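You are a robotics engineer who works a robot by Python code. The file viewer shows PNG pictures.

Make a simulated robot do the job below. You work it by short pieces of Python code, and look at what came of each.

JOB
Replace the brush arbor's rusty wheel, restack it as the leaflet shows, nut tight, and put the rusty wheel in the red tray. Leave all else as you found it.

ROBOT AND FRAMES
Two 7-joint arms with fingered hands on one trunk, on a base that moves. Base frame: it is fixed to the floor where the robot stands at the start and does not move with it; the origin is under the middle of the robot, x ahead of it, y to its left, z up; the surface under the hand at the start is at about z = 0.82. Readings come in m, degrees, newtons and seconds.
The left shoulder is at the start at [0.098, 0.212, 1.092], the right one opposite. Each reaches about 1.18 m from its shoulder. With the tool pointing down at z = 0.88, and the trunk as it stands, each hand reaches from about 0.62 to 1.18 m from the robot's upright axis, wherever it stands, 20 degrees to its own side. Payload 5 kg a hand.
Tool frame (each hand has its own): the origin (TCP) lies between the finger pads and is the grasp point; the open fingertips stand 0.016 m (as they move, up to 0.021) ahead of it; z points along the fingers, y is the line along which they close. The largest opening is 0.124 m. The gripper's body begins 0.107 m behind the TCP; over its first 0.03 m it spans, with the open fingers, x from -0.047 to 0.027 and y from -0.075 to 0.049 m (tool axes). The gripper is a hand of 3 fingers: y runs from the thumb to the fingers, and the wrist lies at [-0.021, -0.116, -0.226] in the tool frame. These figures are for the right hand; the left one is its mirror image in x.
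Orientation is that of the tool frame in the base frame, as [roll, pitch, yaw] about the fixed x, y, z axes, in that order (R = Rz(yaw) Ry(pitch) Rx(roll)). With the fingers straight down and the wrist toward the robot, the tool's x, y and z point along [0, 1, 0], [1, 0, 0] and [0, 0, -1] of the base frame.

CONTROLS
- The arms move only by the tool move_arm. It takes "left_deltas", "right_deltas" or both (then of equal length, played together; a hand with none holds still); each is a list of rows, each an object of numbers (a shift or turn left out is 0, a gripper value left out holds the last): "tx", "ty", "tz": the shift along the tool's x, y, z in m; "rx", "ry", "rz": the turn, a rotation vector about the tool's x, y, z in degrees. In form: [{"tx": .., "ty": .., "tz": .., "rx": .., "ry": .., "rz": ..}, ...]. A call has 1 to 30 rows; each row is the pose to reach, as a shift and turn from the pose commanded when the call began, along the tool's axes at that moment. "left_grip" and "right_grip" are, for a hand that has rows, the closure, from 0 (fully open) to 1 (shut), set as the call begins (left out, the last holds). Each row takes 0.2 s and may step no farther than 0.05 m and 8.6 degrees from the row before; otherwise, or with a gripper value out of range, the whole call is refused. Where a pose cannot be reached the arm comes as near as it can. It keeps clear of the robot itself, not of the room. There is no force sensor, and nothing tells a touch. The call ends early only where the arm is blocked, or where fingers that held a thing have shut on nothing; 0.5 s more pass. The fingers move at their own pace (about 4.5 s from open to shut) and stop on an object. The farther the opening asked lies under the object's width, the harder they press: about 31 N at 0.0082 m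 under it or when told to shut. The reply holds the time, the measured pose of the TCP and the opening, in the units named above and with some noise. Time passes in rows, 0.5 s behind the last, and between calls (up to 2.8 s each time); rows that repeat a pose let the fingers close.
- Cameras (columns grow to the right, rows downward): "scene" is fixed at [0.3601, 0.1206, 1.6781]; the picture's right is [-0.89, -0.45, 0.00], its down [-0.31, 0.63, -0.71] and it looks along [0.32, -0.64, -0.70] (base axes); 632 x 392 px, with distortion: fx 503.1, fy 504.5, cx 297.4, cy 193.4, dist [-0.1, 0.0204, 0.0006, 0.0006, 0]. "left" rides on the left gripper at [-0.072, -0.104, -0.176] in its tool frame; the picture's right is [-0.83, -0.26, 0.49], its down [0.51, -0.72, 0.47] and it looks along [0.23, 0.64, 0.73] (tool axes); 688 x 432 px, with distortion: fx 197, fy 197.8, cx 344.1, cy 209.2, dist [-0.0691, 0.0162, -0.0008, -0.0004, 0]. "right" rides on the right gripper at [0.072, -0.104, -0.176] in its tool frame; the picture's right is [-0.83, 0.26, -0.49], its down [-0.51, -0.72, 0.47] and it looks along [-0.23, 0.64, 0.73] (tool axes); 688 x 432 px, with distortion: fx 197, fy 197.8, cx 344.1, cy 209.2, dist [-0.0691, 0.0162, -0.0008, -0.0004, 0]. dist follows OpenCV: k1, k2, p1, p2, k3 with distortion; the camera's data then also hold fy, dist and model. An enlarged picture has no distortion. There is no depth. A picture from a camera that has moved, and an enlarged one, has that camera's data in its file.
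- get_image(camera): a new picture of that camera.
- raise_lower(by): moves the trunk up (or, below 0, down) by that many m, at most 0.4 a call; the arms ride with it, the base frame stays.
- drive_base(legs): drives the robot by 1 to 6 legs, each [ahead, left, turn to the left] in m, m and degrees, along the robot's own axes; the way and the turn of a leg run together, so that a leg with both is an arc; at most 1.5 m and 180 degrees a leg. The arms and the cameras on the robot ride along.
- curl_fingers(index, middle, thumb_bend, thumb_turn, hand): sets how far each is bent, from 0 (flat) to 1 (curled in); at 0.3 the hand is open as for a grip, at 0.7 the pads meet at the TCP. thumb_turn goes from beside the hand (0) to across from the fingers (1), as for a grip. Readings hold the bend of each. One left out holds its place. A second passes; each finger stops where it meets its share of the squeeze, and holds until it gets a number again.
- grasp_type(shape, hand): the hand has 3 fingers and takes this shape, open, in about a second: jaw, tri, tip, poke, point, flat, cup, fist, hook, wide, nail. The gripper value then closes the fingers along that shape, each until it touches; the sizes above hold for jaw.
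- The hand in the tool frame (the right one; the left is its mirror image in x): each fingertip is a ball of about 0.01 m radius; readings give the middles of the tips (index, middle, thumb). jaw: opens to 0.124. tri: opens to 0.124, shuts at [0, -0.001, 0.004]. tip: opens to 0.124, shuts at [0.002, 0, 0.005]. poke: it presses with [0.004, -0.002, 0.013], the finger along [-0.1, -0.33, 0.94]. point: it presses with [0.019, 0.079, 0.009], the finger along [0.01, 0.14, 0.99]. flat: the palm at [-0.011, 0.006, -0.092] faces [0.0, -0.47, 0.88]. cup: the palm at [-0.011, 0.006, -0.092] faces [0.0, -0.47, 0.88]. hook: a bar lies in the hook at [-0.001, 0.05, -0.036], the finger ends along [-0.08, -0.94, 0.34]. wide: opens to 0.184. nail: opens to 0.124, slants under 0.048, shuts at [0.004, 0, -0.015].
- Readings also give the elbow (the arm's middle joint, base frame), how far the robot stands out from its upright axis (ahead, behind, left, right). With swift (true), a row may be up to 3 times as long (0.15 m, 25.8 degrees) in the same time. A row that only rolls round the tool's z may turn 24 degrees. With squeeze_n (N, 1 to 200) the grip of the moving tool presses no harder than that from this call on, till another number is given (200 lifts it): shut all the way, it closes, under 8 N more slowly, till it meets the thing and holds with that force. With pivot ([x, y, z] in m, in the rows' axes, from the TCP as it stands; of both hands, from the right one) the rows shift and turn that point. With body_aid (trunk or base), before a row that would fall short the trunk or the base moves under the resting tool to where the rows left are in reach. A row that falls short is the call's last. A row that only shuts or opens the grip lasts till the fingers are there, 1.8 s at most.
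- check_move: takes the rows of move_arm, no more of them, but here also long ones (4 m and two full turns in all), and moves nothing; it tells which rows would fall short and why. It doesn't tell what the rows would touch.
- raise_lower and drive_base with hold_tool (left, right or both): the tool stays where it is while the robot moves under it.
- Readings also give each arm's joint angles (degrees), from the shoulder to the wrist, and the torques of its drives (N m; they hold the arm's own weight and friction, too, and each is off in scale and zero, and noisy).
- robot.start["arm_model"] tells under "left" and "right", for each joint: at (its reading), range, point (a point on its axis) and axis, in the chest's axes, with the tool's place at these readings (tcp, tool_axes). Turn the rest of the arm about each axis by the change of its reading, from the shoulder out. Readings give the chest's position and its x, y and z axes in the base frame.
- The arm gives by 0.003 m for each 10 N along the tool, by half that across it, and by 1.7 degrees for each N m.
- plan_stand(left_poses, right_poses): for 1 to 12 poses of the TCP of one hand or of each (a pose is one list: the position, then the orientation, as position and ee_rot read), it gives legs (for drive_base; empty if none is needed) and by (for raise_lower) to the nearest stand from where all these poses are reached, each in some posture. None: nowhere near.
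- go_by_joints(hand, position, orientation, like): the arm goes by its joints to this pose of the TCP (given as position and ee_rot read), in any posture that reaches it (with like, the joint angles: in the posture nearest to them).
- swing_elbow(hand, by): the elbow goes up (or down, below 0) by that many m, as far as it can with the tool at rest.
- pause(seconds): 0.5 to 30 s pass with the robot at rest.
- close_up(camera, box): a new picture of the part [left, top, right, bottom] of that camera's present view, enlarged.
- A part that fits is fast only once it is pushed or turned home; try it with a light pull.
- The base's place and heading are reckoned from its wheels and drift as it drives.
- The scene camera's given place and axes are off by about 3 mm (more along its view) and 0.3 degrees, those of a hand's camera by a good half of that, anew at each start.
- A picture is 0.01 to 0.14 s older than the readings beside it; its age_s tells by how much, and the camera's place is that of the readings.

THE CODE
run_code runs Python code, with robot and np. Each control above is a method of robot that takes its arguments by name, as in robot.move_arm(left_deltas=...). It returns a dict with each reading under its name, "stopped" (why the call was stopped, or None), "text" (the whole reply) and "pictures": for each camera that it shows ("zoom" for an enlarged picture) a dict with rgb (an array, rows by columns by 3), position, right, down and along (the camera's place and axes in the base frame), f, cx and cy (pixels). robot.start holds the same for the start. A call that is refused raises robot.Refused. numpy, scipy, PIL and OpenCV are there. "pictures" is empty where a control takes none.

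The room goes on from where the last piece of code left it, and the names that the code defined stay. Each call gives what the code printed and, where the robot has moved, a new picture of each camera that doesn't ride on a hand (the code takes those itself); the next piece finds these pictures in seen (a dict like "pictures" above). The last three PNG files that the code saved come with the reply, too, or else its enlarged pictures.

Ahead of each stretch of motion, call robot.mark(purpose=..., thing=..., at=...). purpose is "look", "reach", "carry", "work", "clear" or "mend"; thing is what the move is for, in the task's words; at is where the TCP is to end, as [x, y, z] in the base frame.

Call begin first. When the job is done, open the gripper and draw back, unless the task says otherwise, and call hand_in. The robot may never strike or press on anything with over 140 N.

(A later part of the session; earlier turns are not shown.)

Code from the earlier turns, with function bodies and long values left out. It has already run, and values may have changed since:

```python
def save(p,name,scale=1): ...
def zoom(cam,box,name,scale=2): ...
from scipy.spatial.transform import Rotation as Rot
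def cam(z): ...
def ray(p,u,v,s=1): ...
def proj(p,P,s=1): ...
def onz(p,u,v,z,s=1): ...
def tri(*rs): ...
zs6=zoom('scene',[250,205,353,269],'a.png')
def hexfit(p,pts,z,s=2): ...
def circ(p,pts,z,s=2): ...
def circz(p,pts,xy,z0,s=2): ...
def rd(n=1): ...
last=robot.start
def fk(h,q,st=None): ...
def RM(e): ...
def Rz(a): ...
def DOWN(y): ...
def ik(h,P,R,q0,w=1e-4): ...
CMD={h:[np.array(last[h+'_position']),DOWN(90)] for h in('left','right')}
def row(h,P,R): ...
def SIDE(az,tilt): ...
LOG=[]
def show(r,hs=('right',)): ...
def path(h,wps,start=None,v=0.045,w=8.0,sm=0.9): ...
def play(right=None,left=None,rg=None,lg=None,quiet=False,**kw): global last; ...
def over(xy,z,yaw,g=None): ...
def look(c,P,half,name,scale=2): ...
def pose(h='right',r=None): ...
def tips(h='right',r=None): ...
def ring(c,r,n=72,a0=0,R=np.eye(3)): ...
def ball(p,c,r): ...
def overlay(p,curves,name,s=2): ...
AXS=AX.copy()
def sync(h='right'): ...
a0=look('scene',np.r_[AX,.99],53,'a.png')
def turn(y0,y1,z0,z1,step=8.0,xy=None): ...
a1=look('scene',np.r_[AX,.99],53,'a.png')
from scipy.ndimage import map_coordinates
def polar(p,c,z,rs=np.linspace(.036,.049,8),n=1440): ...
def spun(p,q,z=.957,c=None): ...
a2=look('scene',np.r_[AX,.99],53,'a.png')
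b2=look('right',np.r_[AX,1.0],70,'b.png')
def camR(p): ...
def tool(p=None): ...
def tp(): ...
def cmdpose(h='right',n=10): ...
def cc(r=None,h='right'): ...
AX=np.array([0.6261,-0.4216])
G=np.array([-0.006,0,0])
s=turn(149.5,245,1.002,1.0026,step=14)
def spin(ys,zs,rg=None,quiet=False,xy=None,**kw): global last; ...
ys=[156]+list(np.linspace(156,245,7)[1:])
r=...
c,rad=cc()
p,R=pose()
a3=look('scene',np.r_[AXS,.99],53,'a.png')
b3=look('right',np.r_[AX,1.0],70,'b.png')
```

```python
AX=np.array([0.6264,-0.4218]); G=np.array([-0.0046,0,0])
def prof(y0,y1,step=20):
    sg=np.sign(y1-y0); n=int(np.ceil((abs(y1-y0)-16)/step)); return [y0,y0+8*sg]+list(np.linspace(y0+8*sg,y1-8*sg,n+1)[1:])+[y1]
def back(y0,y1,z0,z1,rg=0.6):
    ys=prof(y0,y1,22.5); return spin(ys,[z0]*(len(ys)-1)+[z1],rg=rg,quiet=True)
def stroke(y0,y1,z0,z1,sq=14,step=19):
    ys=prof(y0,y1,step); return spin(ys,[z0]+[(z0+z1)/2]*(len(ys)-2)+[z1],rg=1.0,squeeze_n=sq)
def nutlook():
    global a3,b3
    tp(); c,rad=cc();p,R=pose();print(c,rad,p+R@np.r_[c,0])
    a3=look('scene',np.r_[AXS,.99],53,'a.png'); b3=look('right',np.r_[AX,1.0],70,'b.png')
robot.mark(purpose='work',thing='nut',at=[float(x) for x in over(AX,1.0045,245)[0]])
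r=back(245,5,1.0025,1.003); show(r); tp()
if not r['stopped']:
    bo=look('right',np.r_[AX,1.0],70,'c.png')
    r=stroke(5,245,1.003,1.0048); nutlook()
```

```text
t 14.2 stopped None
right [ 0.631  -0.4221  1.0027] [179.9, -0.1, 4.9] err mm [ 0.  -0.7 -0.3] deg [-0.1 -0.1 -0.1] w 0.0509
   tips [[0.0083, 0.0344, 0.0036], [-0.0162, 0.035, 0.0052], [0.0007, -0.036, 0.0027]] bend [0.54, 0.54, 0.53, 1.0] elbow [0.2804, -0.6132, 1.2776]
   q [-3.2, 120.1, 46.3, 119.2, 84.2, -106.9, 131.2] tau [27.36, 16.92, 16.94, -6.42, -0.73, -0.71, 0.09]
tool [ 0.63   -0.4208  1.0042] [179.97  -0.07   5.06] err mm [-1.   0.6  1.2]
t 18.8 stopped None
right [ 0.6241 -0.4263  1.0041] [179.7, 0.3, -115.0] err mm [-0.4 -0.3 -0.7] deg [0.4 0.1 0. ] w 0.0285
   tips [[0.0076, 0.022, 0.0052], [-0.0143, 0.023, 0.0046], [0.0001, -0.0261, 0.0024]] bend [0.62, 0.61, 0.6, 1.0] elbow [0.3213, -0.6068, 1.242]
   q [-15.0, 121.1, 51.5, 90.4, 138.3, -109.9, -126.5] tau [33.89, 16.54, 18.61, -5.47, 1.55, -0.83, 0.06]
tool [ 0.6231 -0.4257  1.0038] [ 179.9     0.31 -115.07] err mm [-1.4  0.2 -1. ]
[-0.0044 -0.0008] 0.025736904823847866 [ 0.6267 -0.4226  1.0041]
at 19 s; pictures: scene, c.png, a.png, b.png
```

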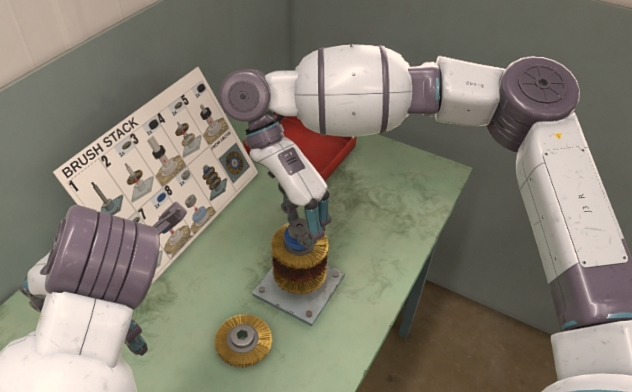

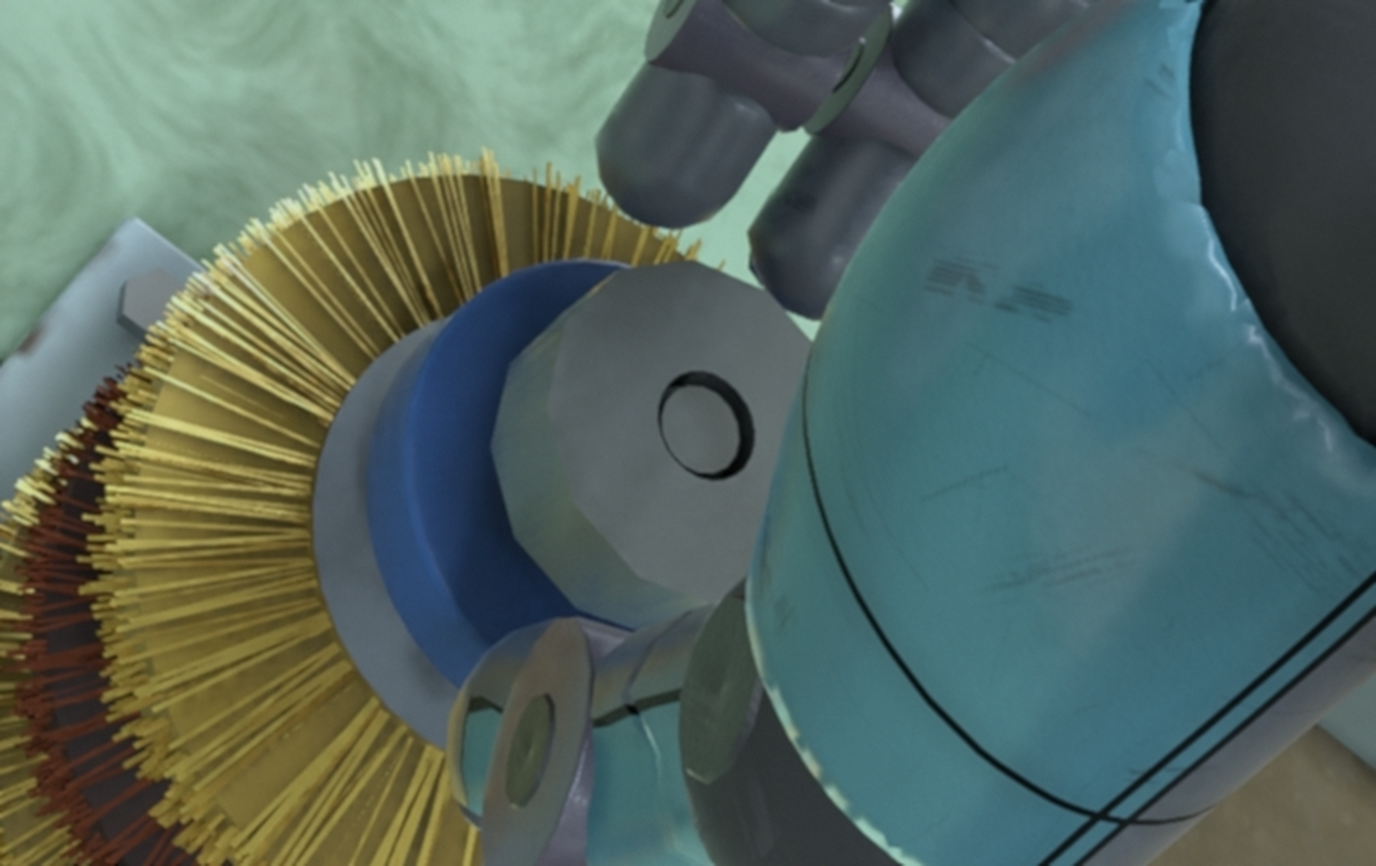

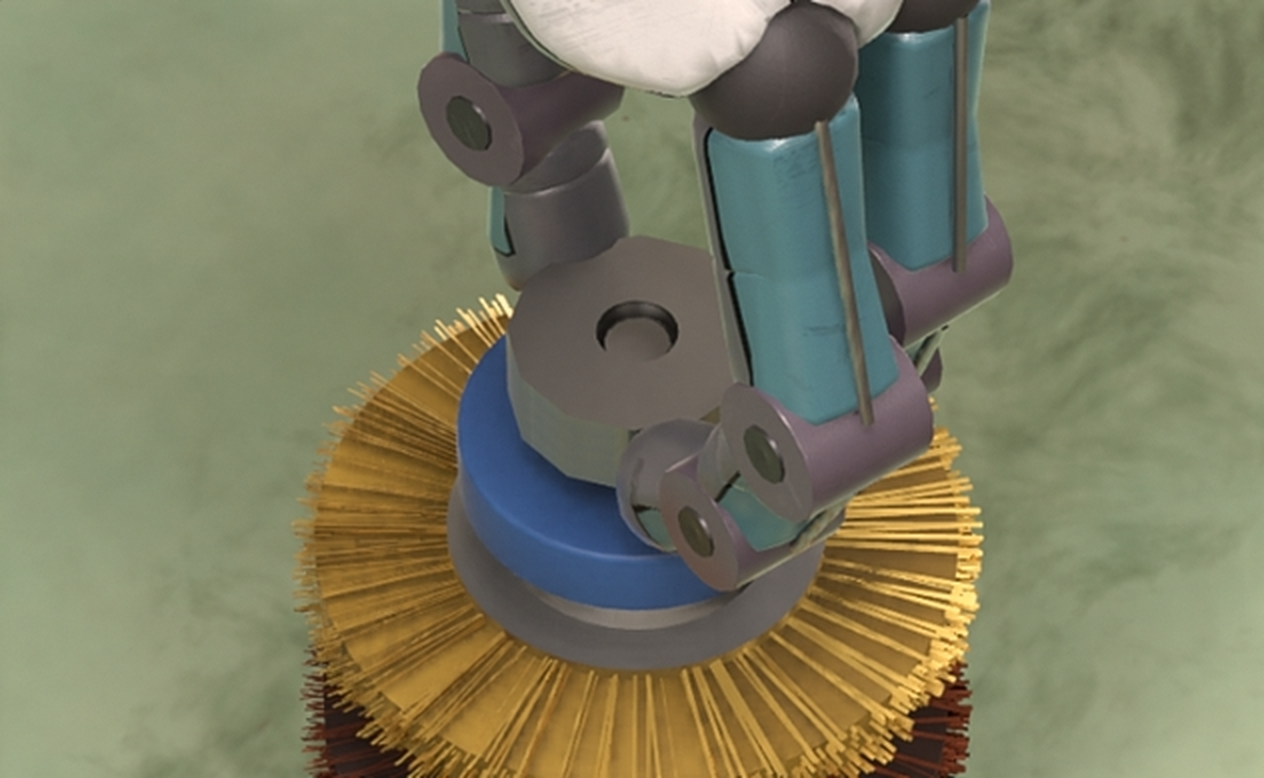

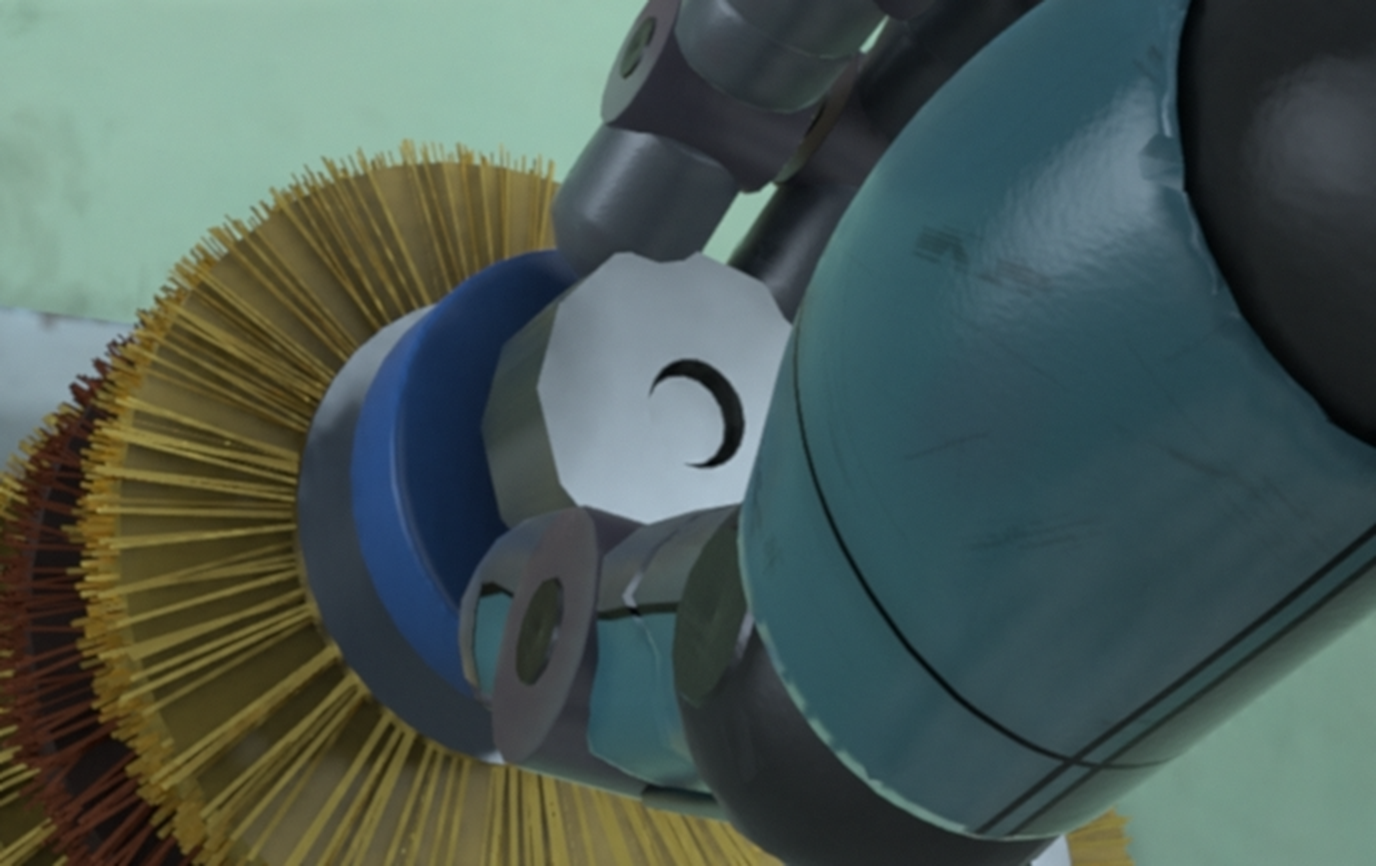

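```python
def nutz(p,zs=np.arange(.998,1.03,.00005)):
    g=p['rgb'].astype(float).mean(2); sc=[]
    an=np.radians(np.linspace(296.5-55,296.5+55,21)); d=np.stack([np.cos(an),np.sin(an),0*an],1)
    for z in zs:
        o=proj(p,np.r_[AXS,z]+.0066*d);i=proj(p,np.r_[AXS,z]+.0060*d)
        sc.append((map_coordinates(g,[o[:,1],o[:,0]],order=1)-map_coordinates(g,[i[:,1],i[:,0]],order=1)).mean())
    return round(float(zs[np.argmax(sc)]),5),round(max(sc),1)
print([nutz(p) for p in(zs6,a0,a1,a2,a3)])
N0=nutz(a0)[0]; rise=nutz(a3)[0]-N0; turned=400
def unscrew():
    global rise,turned
    zc=CMD['right'][0][2]; zg=1.002+rise
    robot.mark(purpose='work',thing='nut',at=[float(x) for x in over(AX,zg+.003,245)[0]])
    r=back(245,5,zc,zg)
    if r['stopped']: return False
    ys=prof(5,245,19); r=spin(ys,[zg]+[zg+.0008]*(len(ys)-2)+[zg+.003],rg=1.0,quiet=True); turned+=240
    nutlook(); n=nutz(a3); d=n[0]-N0-rise; rise=n[0]-N0; print('turned',turned,'rise',round(rise*1e3,2),'step',round(d*1e3,2),n,r['right_joint torques'],r['right_elbow'])
    return (not r['stopped']) and .0008<d<.0015
for k in range(2):
    if not unscrew(): break
```

```text
[(1.0015, np.float64(73.2)), (1.00155, np.float64(63.6)), (1.00165, np.float64(64.8)), (1.0019, np.float64(64.2)), (1.0035, np.float64(36.5))]
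tool [ 0.6234 -0.4271  1.0058] [ 179.64    0.55 -114.94] err mm [-1.1 -1.1 -1.2]
[-0.006  -0.0006] 0.02601313100334104 [ 0.627  -0.4219  1.0059]
turned 640 rise 3.15 step 1.2 (1.0047, np.float64(23.8)) [36.47, 18.96, 19.52, -5.52, 1.98, -0.77, 0.04] [0.3196, -0.6023, 1.2597]
tool [ 0.6243 -0.427   1.0079] [-179.98    0.37 -114.92] err mm [-0.2 -1.1 -0.3]
[-0.0057  0.    ] 0.02594432399810188 [ 0.6266 -0.4237  1.0063]
turned 880 rise 4.15 step 1.0 (1.0057, np.float64(21.3)) [35.08, 19.01, 18.89, -4.21, 2.42, -0.65, -0.2] [0.3194, -0.6019, 1.2573]
at 37 s; pictures: scene, a.png, b.png
```

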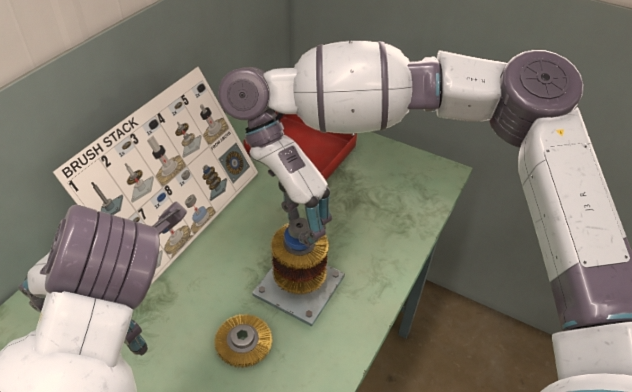

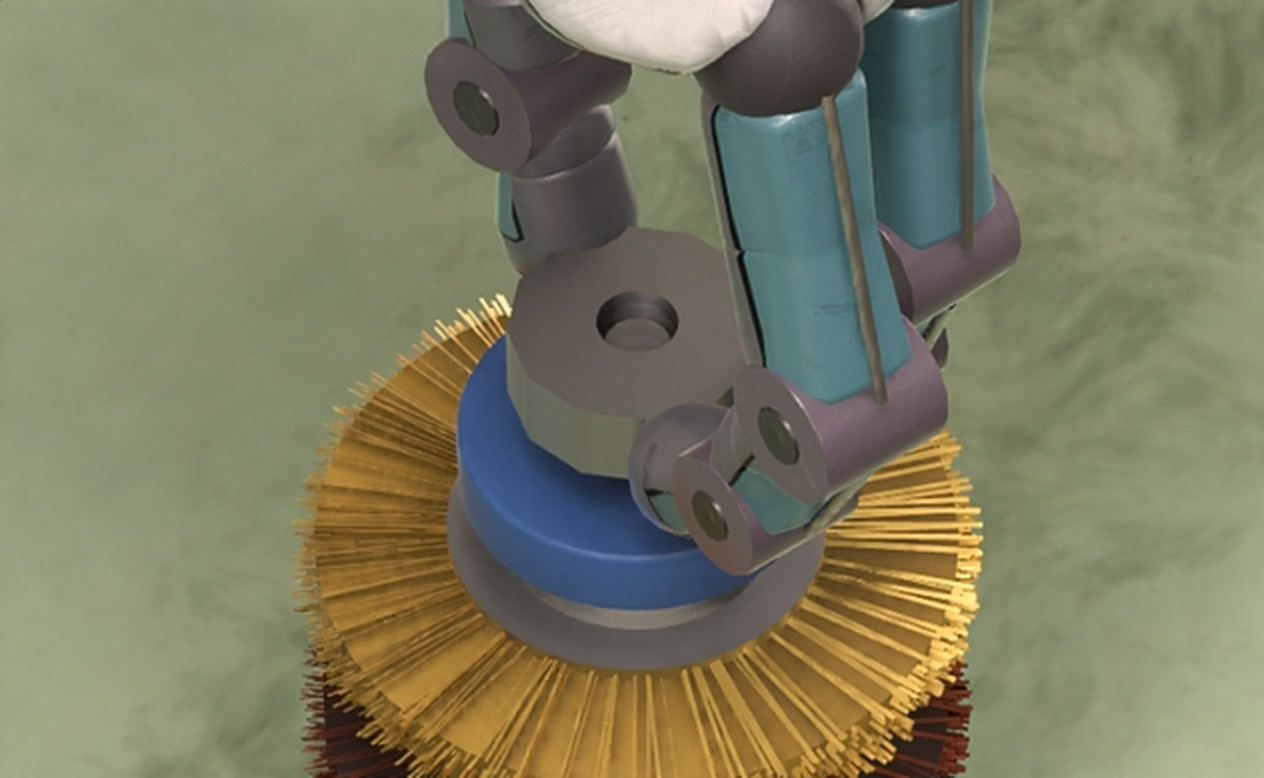

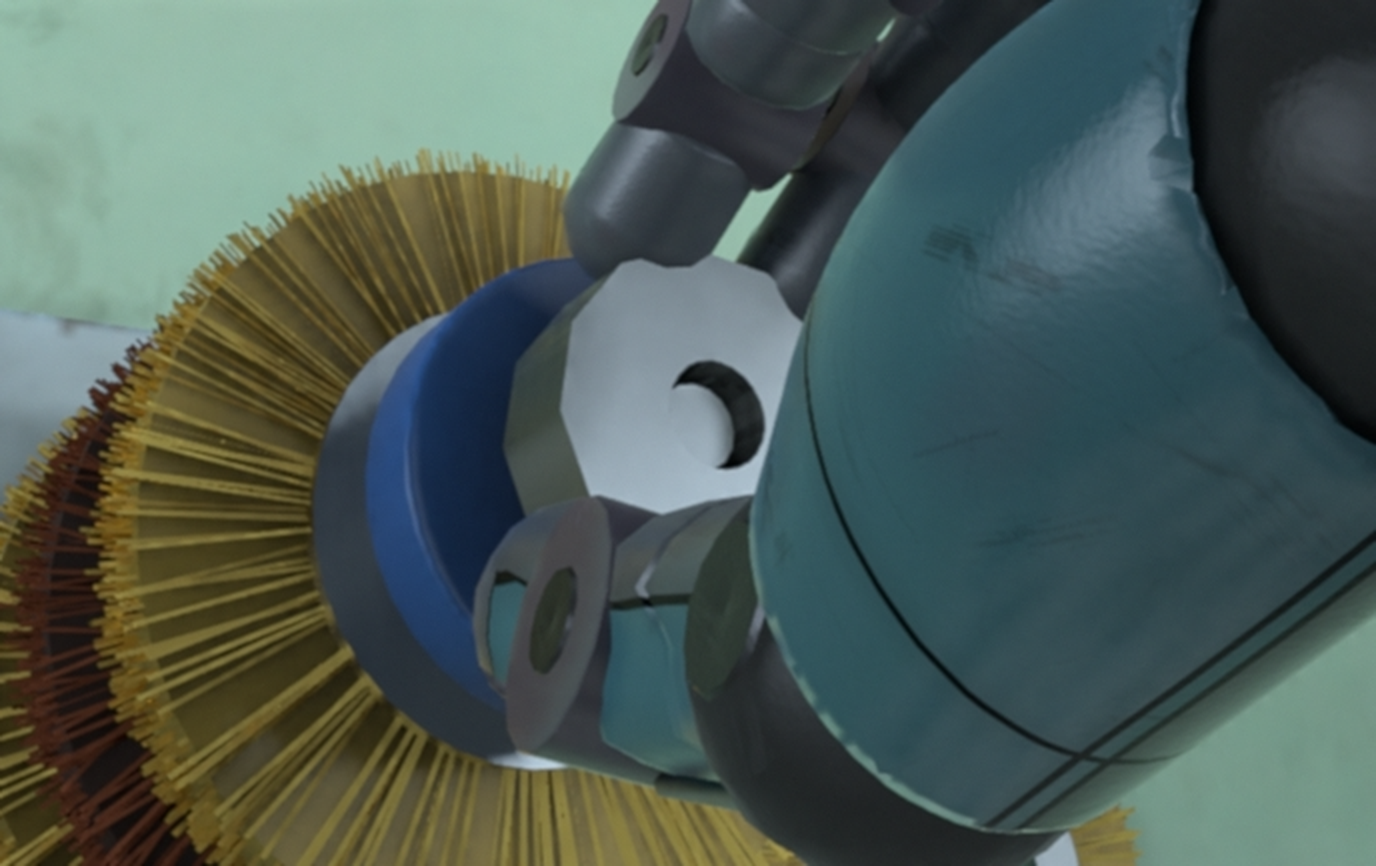

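```python
G=np.array([-0.0052,0,0]); AX=np.array([0.6265,-0.4221])
for k in range(3):
    if not unscrew(): break
```

```text
Traceback (most recent call last):
  File "code19", line 4, in <module>
    if not unscrew(): break
           ~~~~~~~^^
  File "code18", line 15, in unscrew
    r=back(245,5,zc,zg)
  File "code17", line 6, in back
    ys=prof(y0,y1,22.5); return spin(ys,[z0]*(len(ys)-1)+[z1],rg=rg,quiet=True)
                                ~~~~^^^^^^^^^^^^^^^^^^^^^^^^^^^^^^^^^^^^^^^^^^^
  File "code16", line 11, in spin
    r=robot.move_arm(right_deltas=rows,pivot=[float(x) for x in G],**a); last=r
Refused: row 3 steps farther than a row can; nothing moved
at 37 s; pictures: scene
```

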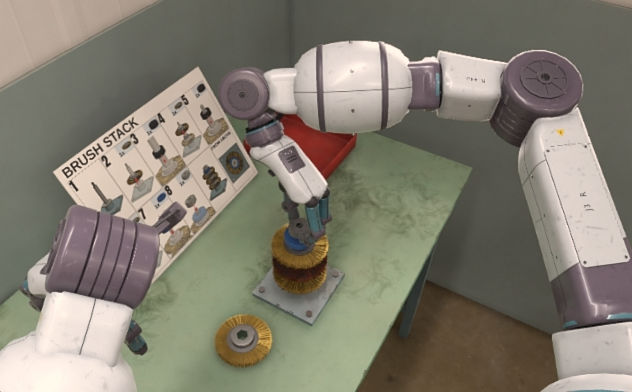

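```python
G=np.array([-0.005,0,0])
for k in range(3):
    if not unscrew(): break
```

```text
tool [ 0.6245 -0.4279  1.0088] [ 179.95    0.57 -114.74] err mm [ 0.1 -1.2 -0.3]
[-0.0068 -0.0006] 0.027333121479672085 [ 0.6285 -0.4209  1.0084]
turned 1120 rise 5.4 step 1.25 (1.00695, np.float64(24.4)) [35.34, 18.6, 18.78, -6.21, 1.75, -0.83, 0.06] [0.3186, -0.6003, 1.2615]
tool [ 0.6233 -0.4267  1.009 ] [ 179.92    0.29 -114.52] err mm [-1.  -0.  -1.4]
[-0.0066 -0.0014] 0.027911373100213476 [ 0.6299 -0.421   1.0092]
turned 1360 rise 6.5 step 1.1 (1.00805, np.float64(30.7)) [35.08, 15.77, 17.18, -8.7, 0.07, -2.2, 0.45] [0.3196, -0.5995, 1.2712]
tool [ 0.6237 -0.4266  1.011 ] [ 179.91    0.17 -114.98] err mm [-0.7  0.1 -0.5]
[-0.0061 -0.0019] 0.025805781890938743 [ 0.6277 -0.4235  1.0123]
turned 1600 rise 10.05 step 3.55 (1.0116, np.float64(53.9)) [32.82, 15.7, 15.72, -7.3, 0.07, -1.27, 0.26] [0.3196, -0.5973, 1.2704]
at 65 s; pictures: scene, a.png, b.png
```

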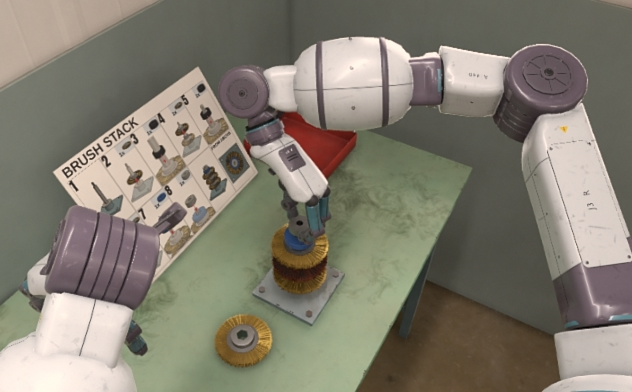

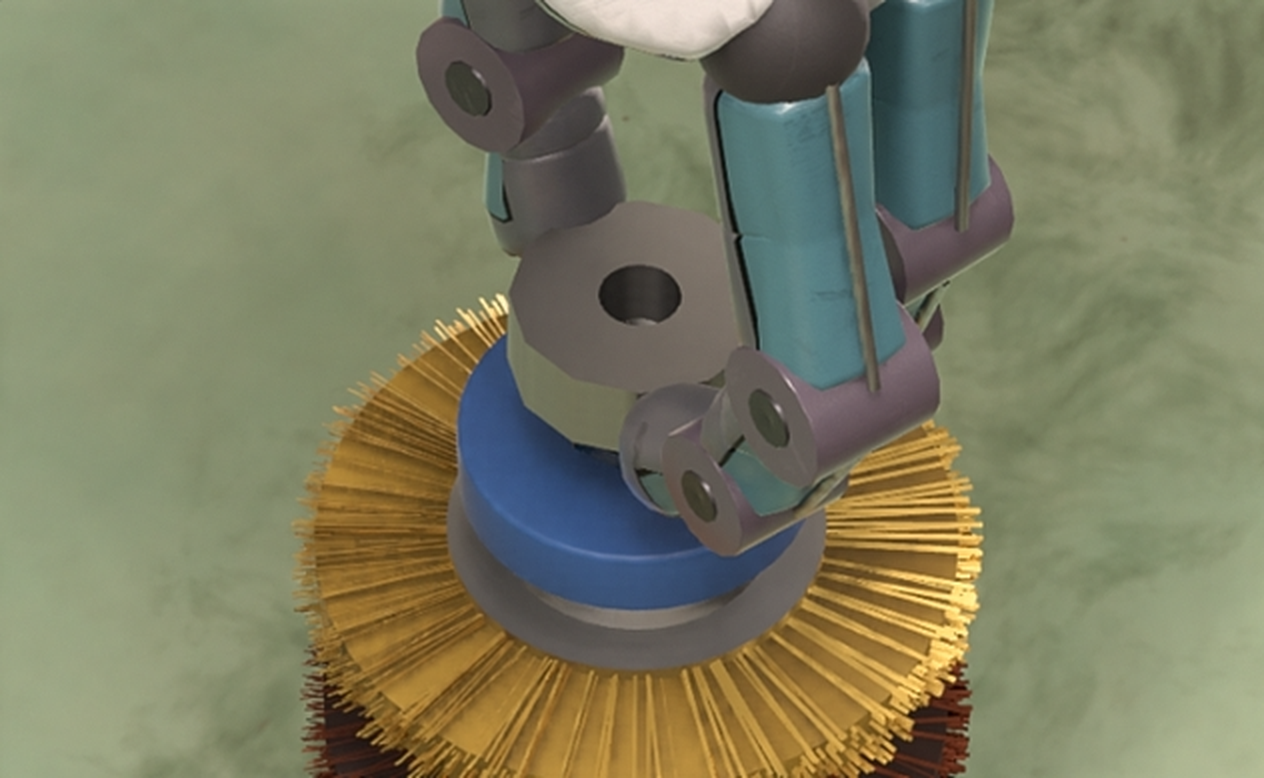

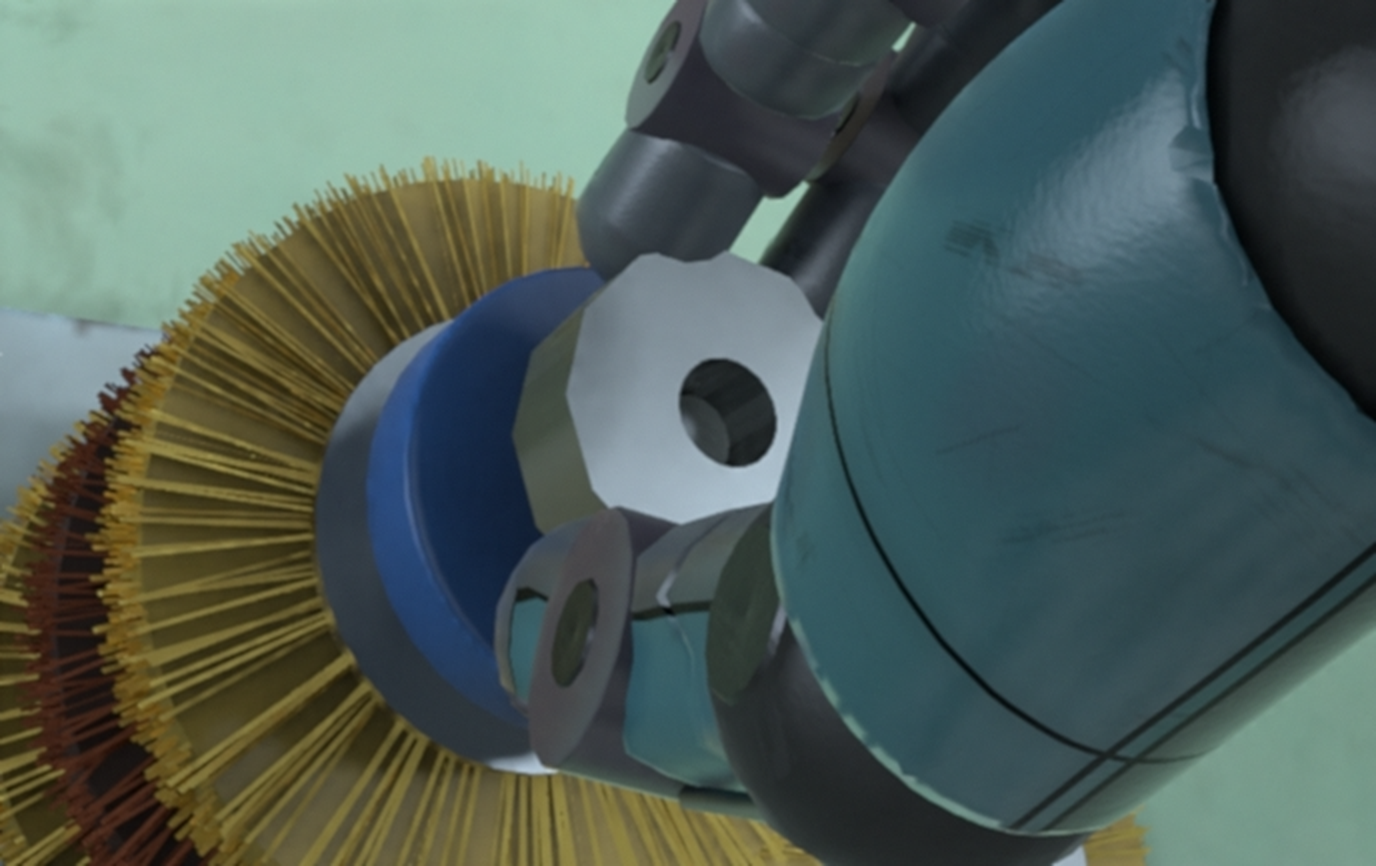

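```python
NUT_OFF=dict(cmd=list(CMD['right']),a=a3,b=b3,r=last)
SP=dict(nut=np.array([.53,-.555]),blue=np.array([.52,-.645]),wheel=np.array([.635,-.67]),spacer=np.array([.65,-.565]))
def go(wps,**kw):
    pk={k:kw.pop(k) for k in('v','w','sm') if k in kw}
    s=path('right',wps,**pk)
    return play(right=s,**kw)
robot.mark(purpose='carry',thing='nut',at=[float(x) for x in over(SP['nut'],.838,155)[0]])
r=go([(*over(AX,1.028,245),.007),(*over(AX+[-.005,-.01],1.05,240),.02),(*over([.56,-.52],1.04,205),.035),(*over(SP['nut'],.96,180),.035),(*over(SP['nut'],.862,155),.03)])
tp()
a=look('scene',np.r_[AXS,.99],53,'a.png'); b=look('right',np.r_[SP['nut'],.85],130,'b.png'); c=look('scene',np.r_[SP['nut'],.85],70,'c.png')
```

```text
t 68.5 stopped None
right [ 0.5256 -0.5548  0.8605] [179.9, -0.4, 154.9] err mm [ 0.1 -1.9 -1.5] deg [ 0.3  0.3 -0.1] w 0.0258
   tips [[0.0077, 0.0206, 0.005], [-0.0167, 0.0214, 0.0055], [0.0012, -0.0288, 0.0037]] bend [0.63, 0.62, 0.59, 1.0] elbow [0.0709, -0.6758, 0.9743]
   q [8.5, 73.1, 40.3, 106.7, 110.1, -85.3, -56.0] tau [14.64, 31.81, 18.39, 3.25, 1.46, 0.71, 0.01]
tool [ 0.5264 -0.5534  0.8608] [179.95  -0.33 154.85] err mm [ 0.9 -0.5 -1.2]
at 68 s; pictures: scene, a.png, b.png, c.png
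```

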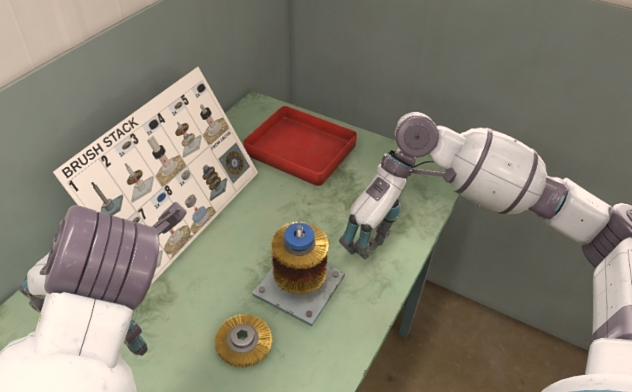

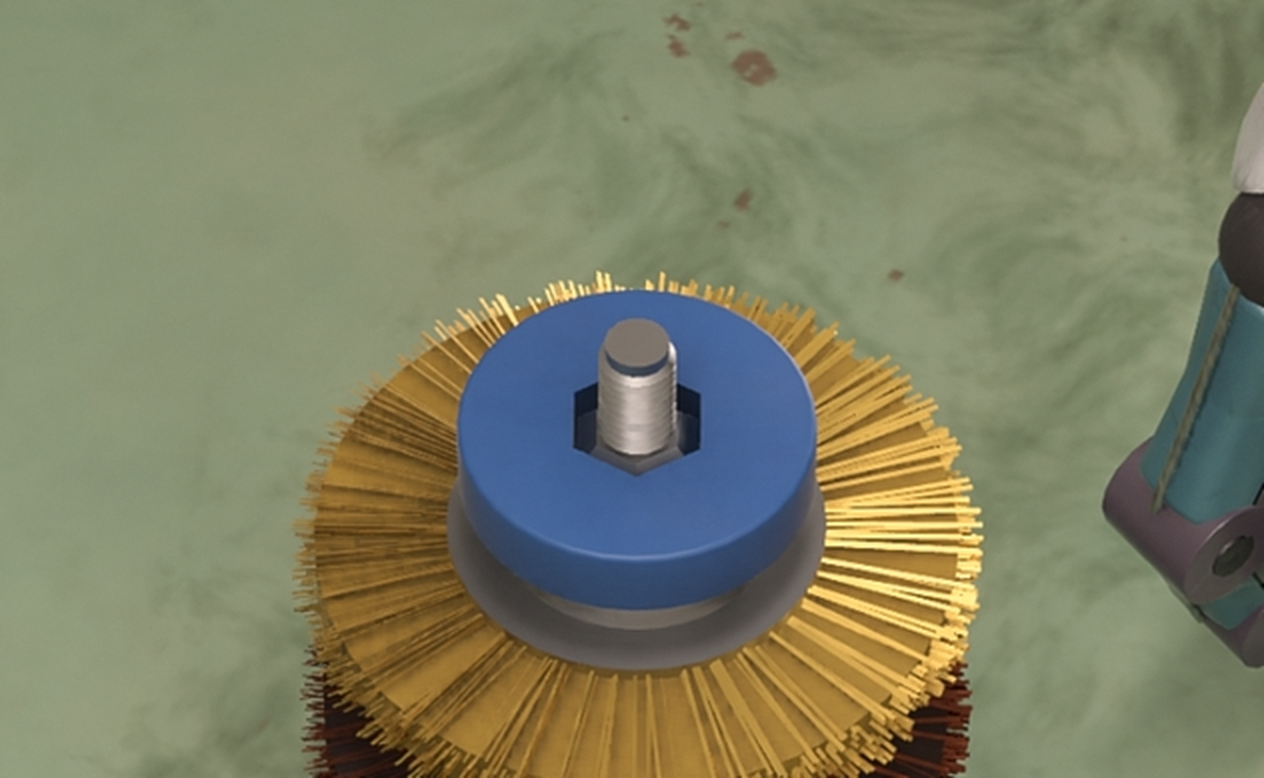

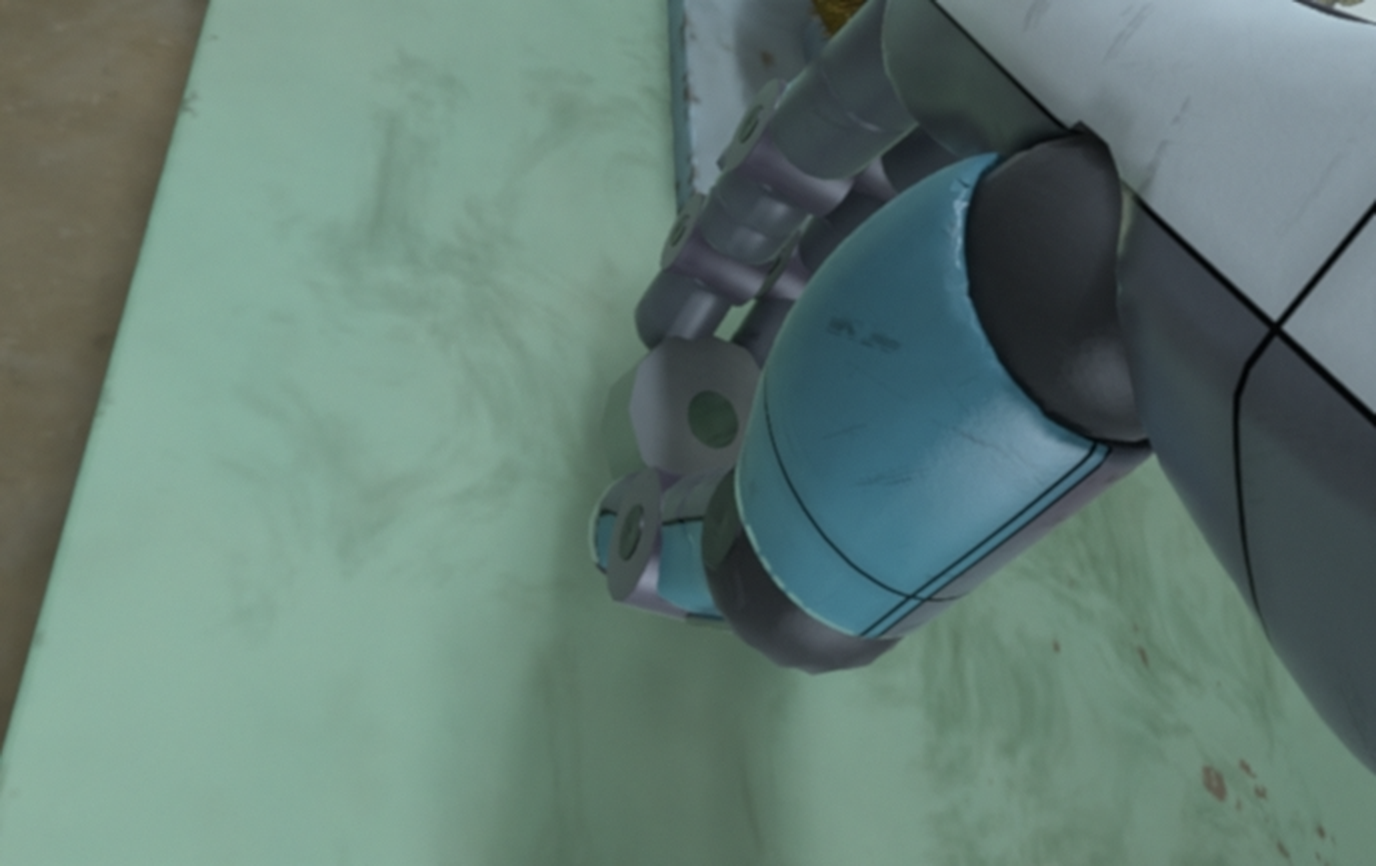

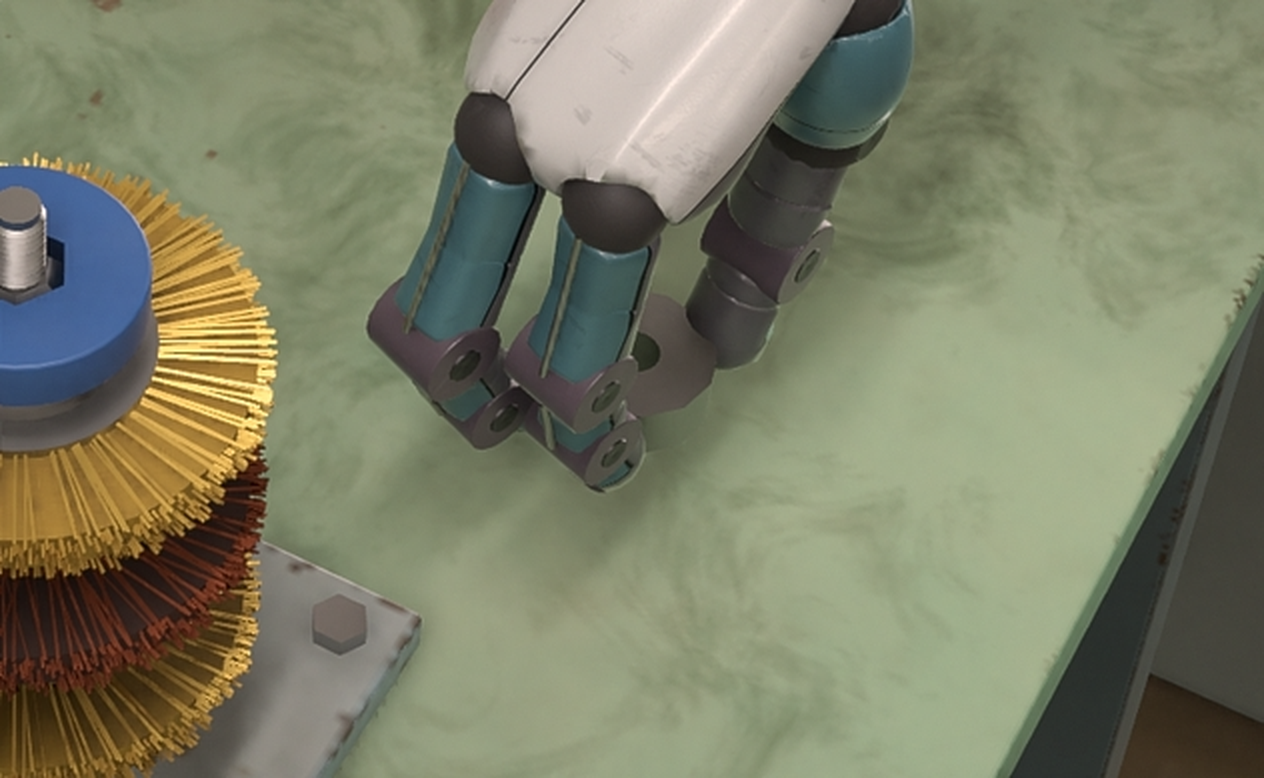

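```python
for s_,h_ in(((753,68),(1215,782)),((742,200),(1143,655)),((895,274),(1056,646))): print(tri(ray(a,*s_,2),ray(b,*h_,2)))
print('blue hex',circz(a,[(574,392),(574,447),(636,476),(701,448),(700,393)],AXS,.984))
print('blue top',circz(a,[(637,289),(637,555),(459,420),(817,422)],AXS,.984))
print('stud top',circz(a,[(637,318),(637,366),(604,342),(670,342)],AXS,1.0))
print('stud base',circz(a,[(637,456),(598,430),(677,430)],AXS,1.0))
P=np.array([onz(a,u,v,.9845,2) for u,v in [(574,392),(574,447),(636,476),(701,448),(700,393)]])[:,:2]-AXS; print(np.degrees(np.arctan2(P[:,1],P[:,0]))%60)
BLUE0=a
print('nut in hand',tri(ray(b,712,419,2),ray(c,638,351,2)))
print(onz(NUT_OFF['b'],728,412,1.0126,2),NUT_OFF['cmd'][0])
```

```text
(array([ 0.712 , -0.6454,  0.8174]), [0.0007, 0.0007])
(array([ 0.6978, -0.6108,  0.8178]), [0.0004, 0.0004])
(array([ 0.6622, -0.6061,  0.8177]), [0.0002, 0.0002])
blue hex (array([0.983 , 0.0113]), np.float64(0.00014068856592930681))
blue top (array([0.9832, 0.0274]), np.float64(0.0003101838765184259))
stud top (array([1.0011, 0.005 ]), np.float64(0.0002261106689738432))
stud base (array([0.9817, 0.0062]), np.float64(2.7738373028973404e-05))
[ 2.3296  1.1673 55.231  50.9233 50.2771]
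nut in hand (array([ 0.5298, -0.558 ,  0.8598]), [0.0001, 0.0001])
[ 0.6287 -0.4243  1.0126] [ 0.6244 -0.4266  1.0115]
at 68 s; pictures: none, as the robot has not moved
```

```python
r=go([(*over(SP['nut'],.843,155),.015),(*over(SP['nut'],.836,155),.005)]); tp()
c=look('scene',np.r_[SP['nut'],.83],53,'c.png')
G=np.array([-0.0042,0,0]); YW=105
robot.mark(purpose='clear',thing='nut',at=[float(x) for x in over(SP['nut'],.836,155)[0]])
r=play(right=[tuple(CMD['right'])],rg=0.56,quiet=True)
bn=look('right',np.r_[SP['nut'],.835],70,'b.png')
robot.mark(purpose='reach',thing='blue washer',at=[float(x) for x in over(AX,.982,YW)[0]])
r=go([(*over(SP['nut'],.87,155),.025),(*over(SP['nut']+[.005,.01],.99,135),.045),(*over([.58,-.475],1.055,115),.04),(*over(AX,1.045,YW),.03),(*over(AX,1.008,YW),.02)],rg=0.42); tp()
a=look('scene',np.r_[AXS,.99],53,'a.png'); b=look('right',np.r_[AX,.985],70,'b.png'); cn=look('scene',np.r_[SP['nut'],.83],53,'c.png')
```

```text
t 69.8 stopped None
right [ 0.5248 -0.5536  0.8373] [-179.8, 0.0, 155.1] err mm [-0.7 -0.7  1.3] deg [-0.2  0.1  0.1] w 0.0257
   tips [[0.0077, 0.019, 0.0054], [-0.0167, 0.0214, 0.0055], [-0.0005, -0.0283, 0.004]] bend [0.63, 0.62, 0.6, 1.0] elbow [0.0639, -0.6747, 0.9667]
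   q [8.1, 72.1, 38.6, 106.9, 108.6, -83.7, -57.4] tau [12.97, 30.2, 18.23, 2.09, 1.07, 0.64, 0.1]
tool [ 0.5264 -0.5539  0.837 ] [-179.68    0.21  155.09] err mm [ 0.9 -1.   1. ]
t 74.5 stopped None
right [ 0.6262 -0.4187  1.0081] [179.9, -0.3, 105.2] err mm [ 0.8 -0.7  0.1] deg [ 0.3 -0.   0.2] w 0.0709
   tips [[0.009, 0.0448, 0.0047], [-0.0149, 0.046, 0.0045], [0.0005, -0.0457, 0.0047]] bend [0.47, 0.47, 0.47, 1.0] elbow [0.1497, -0.6889, 1.1312]
   q [8.2, 93.8, 44.5, 121.4, 89.2, -67.5, 21.0] tau [19.53, 25.38, 18.49, -3.5, -0.08, 1.3, 0.09]
tool [ 0.6244 -0.4179  1.0091] [179.92  -0.07 105.29] err mm [-1.   0.1  1.1]
at 75 s; pictures: scene, a.png, b.png, c.png
```

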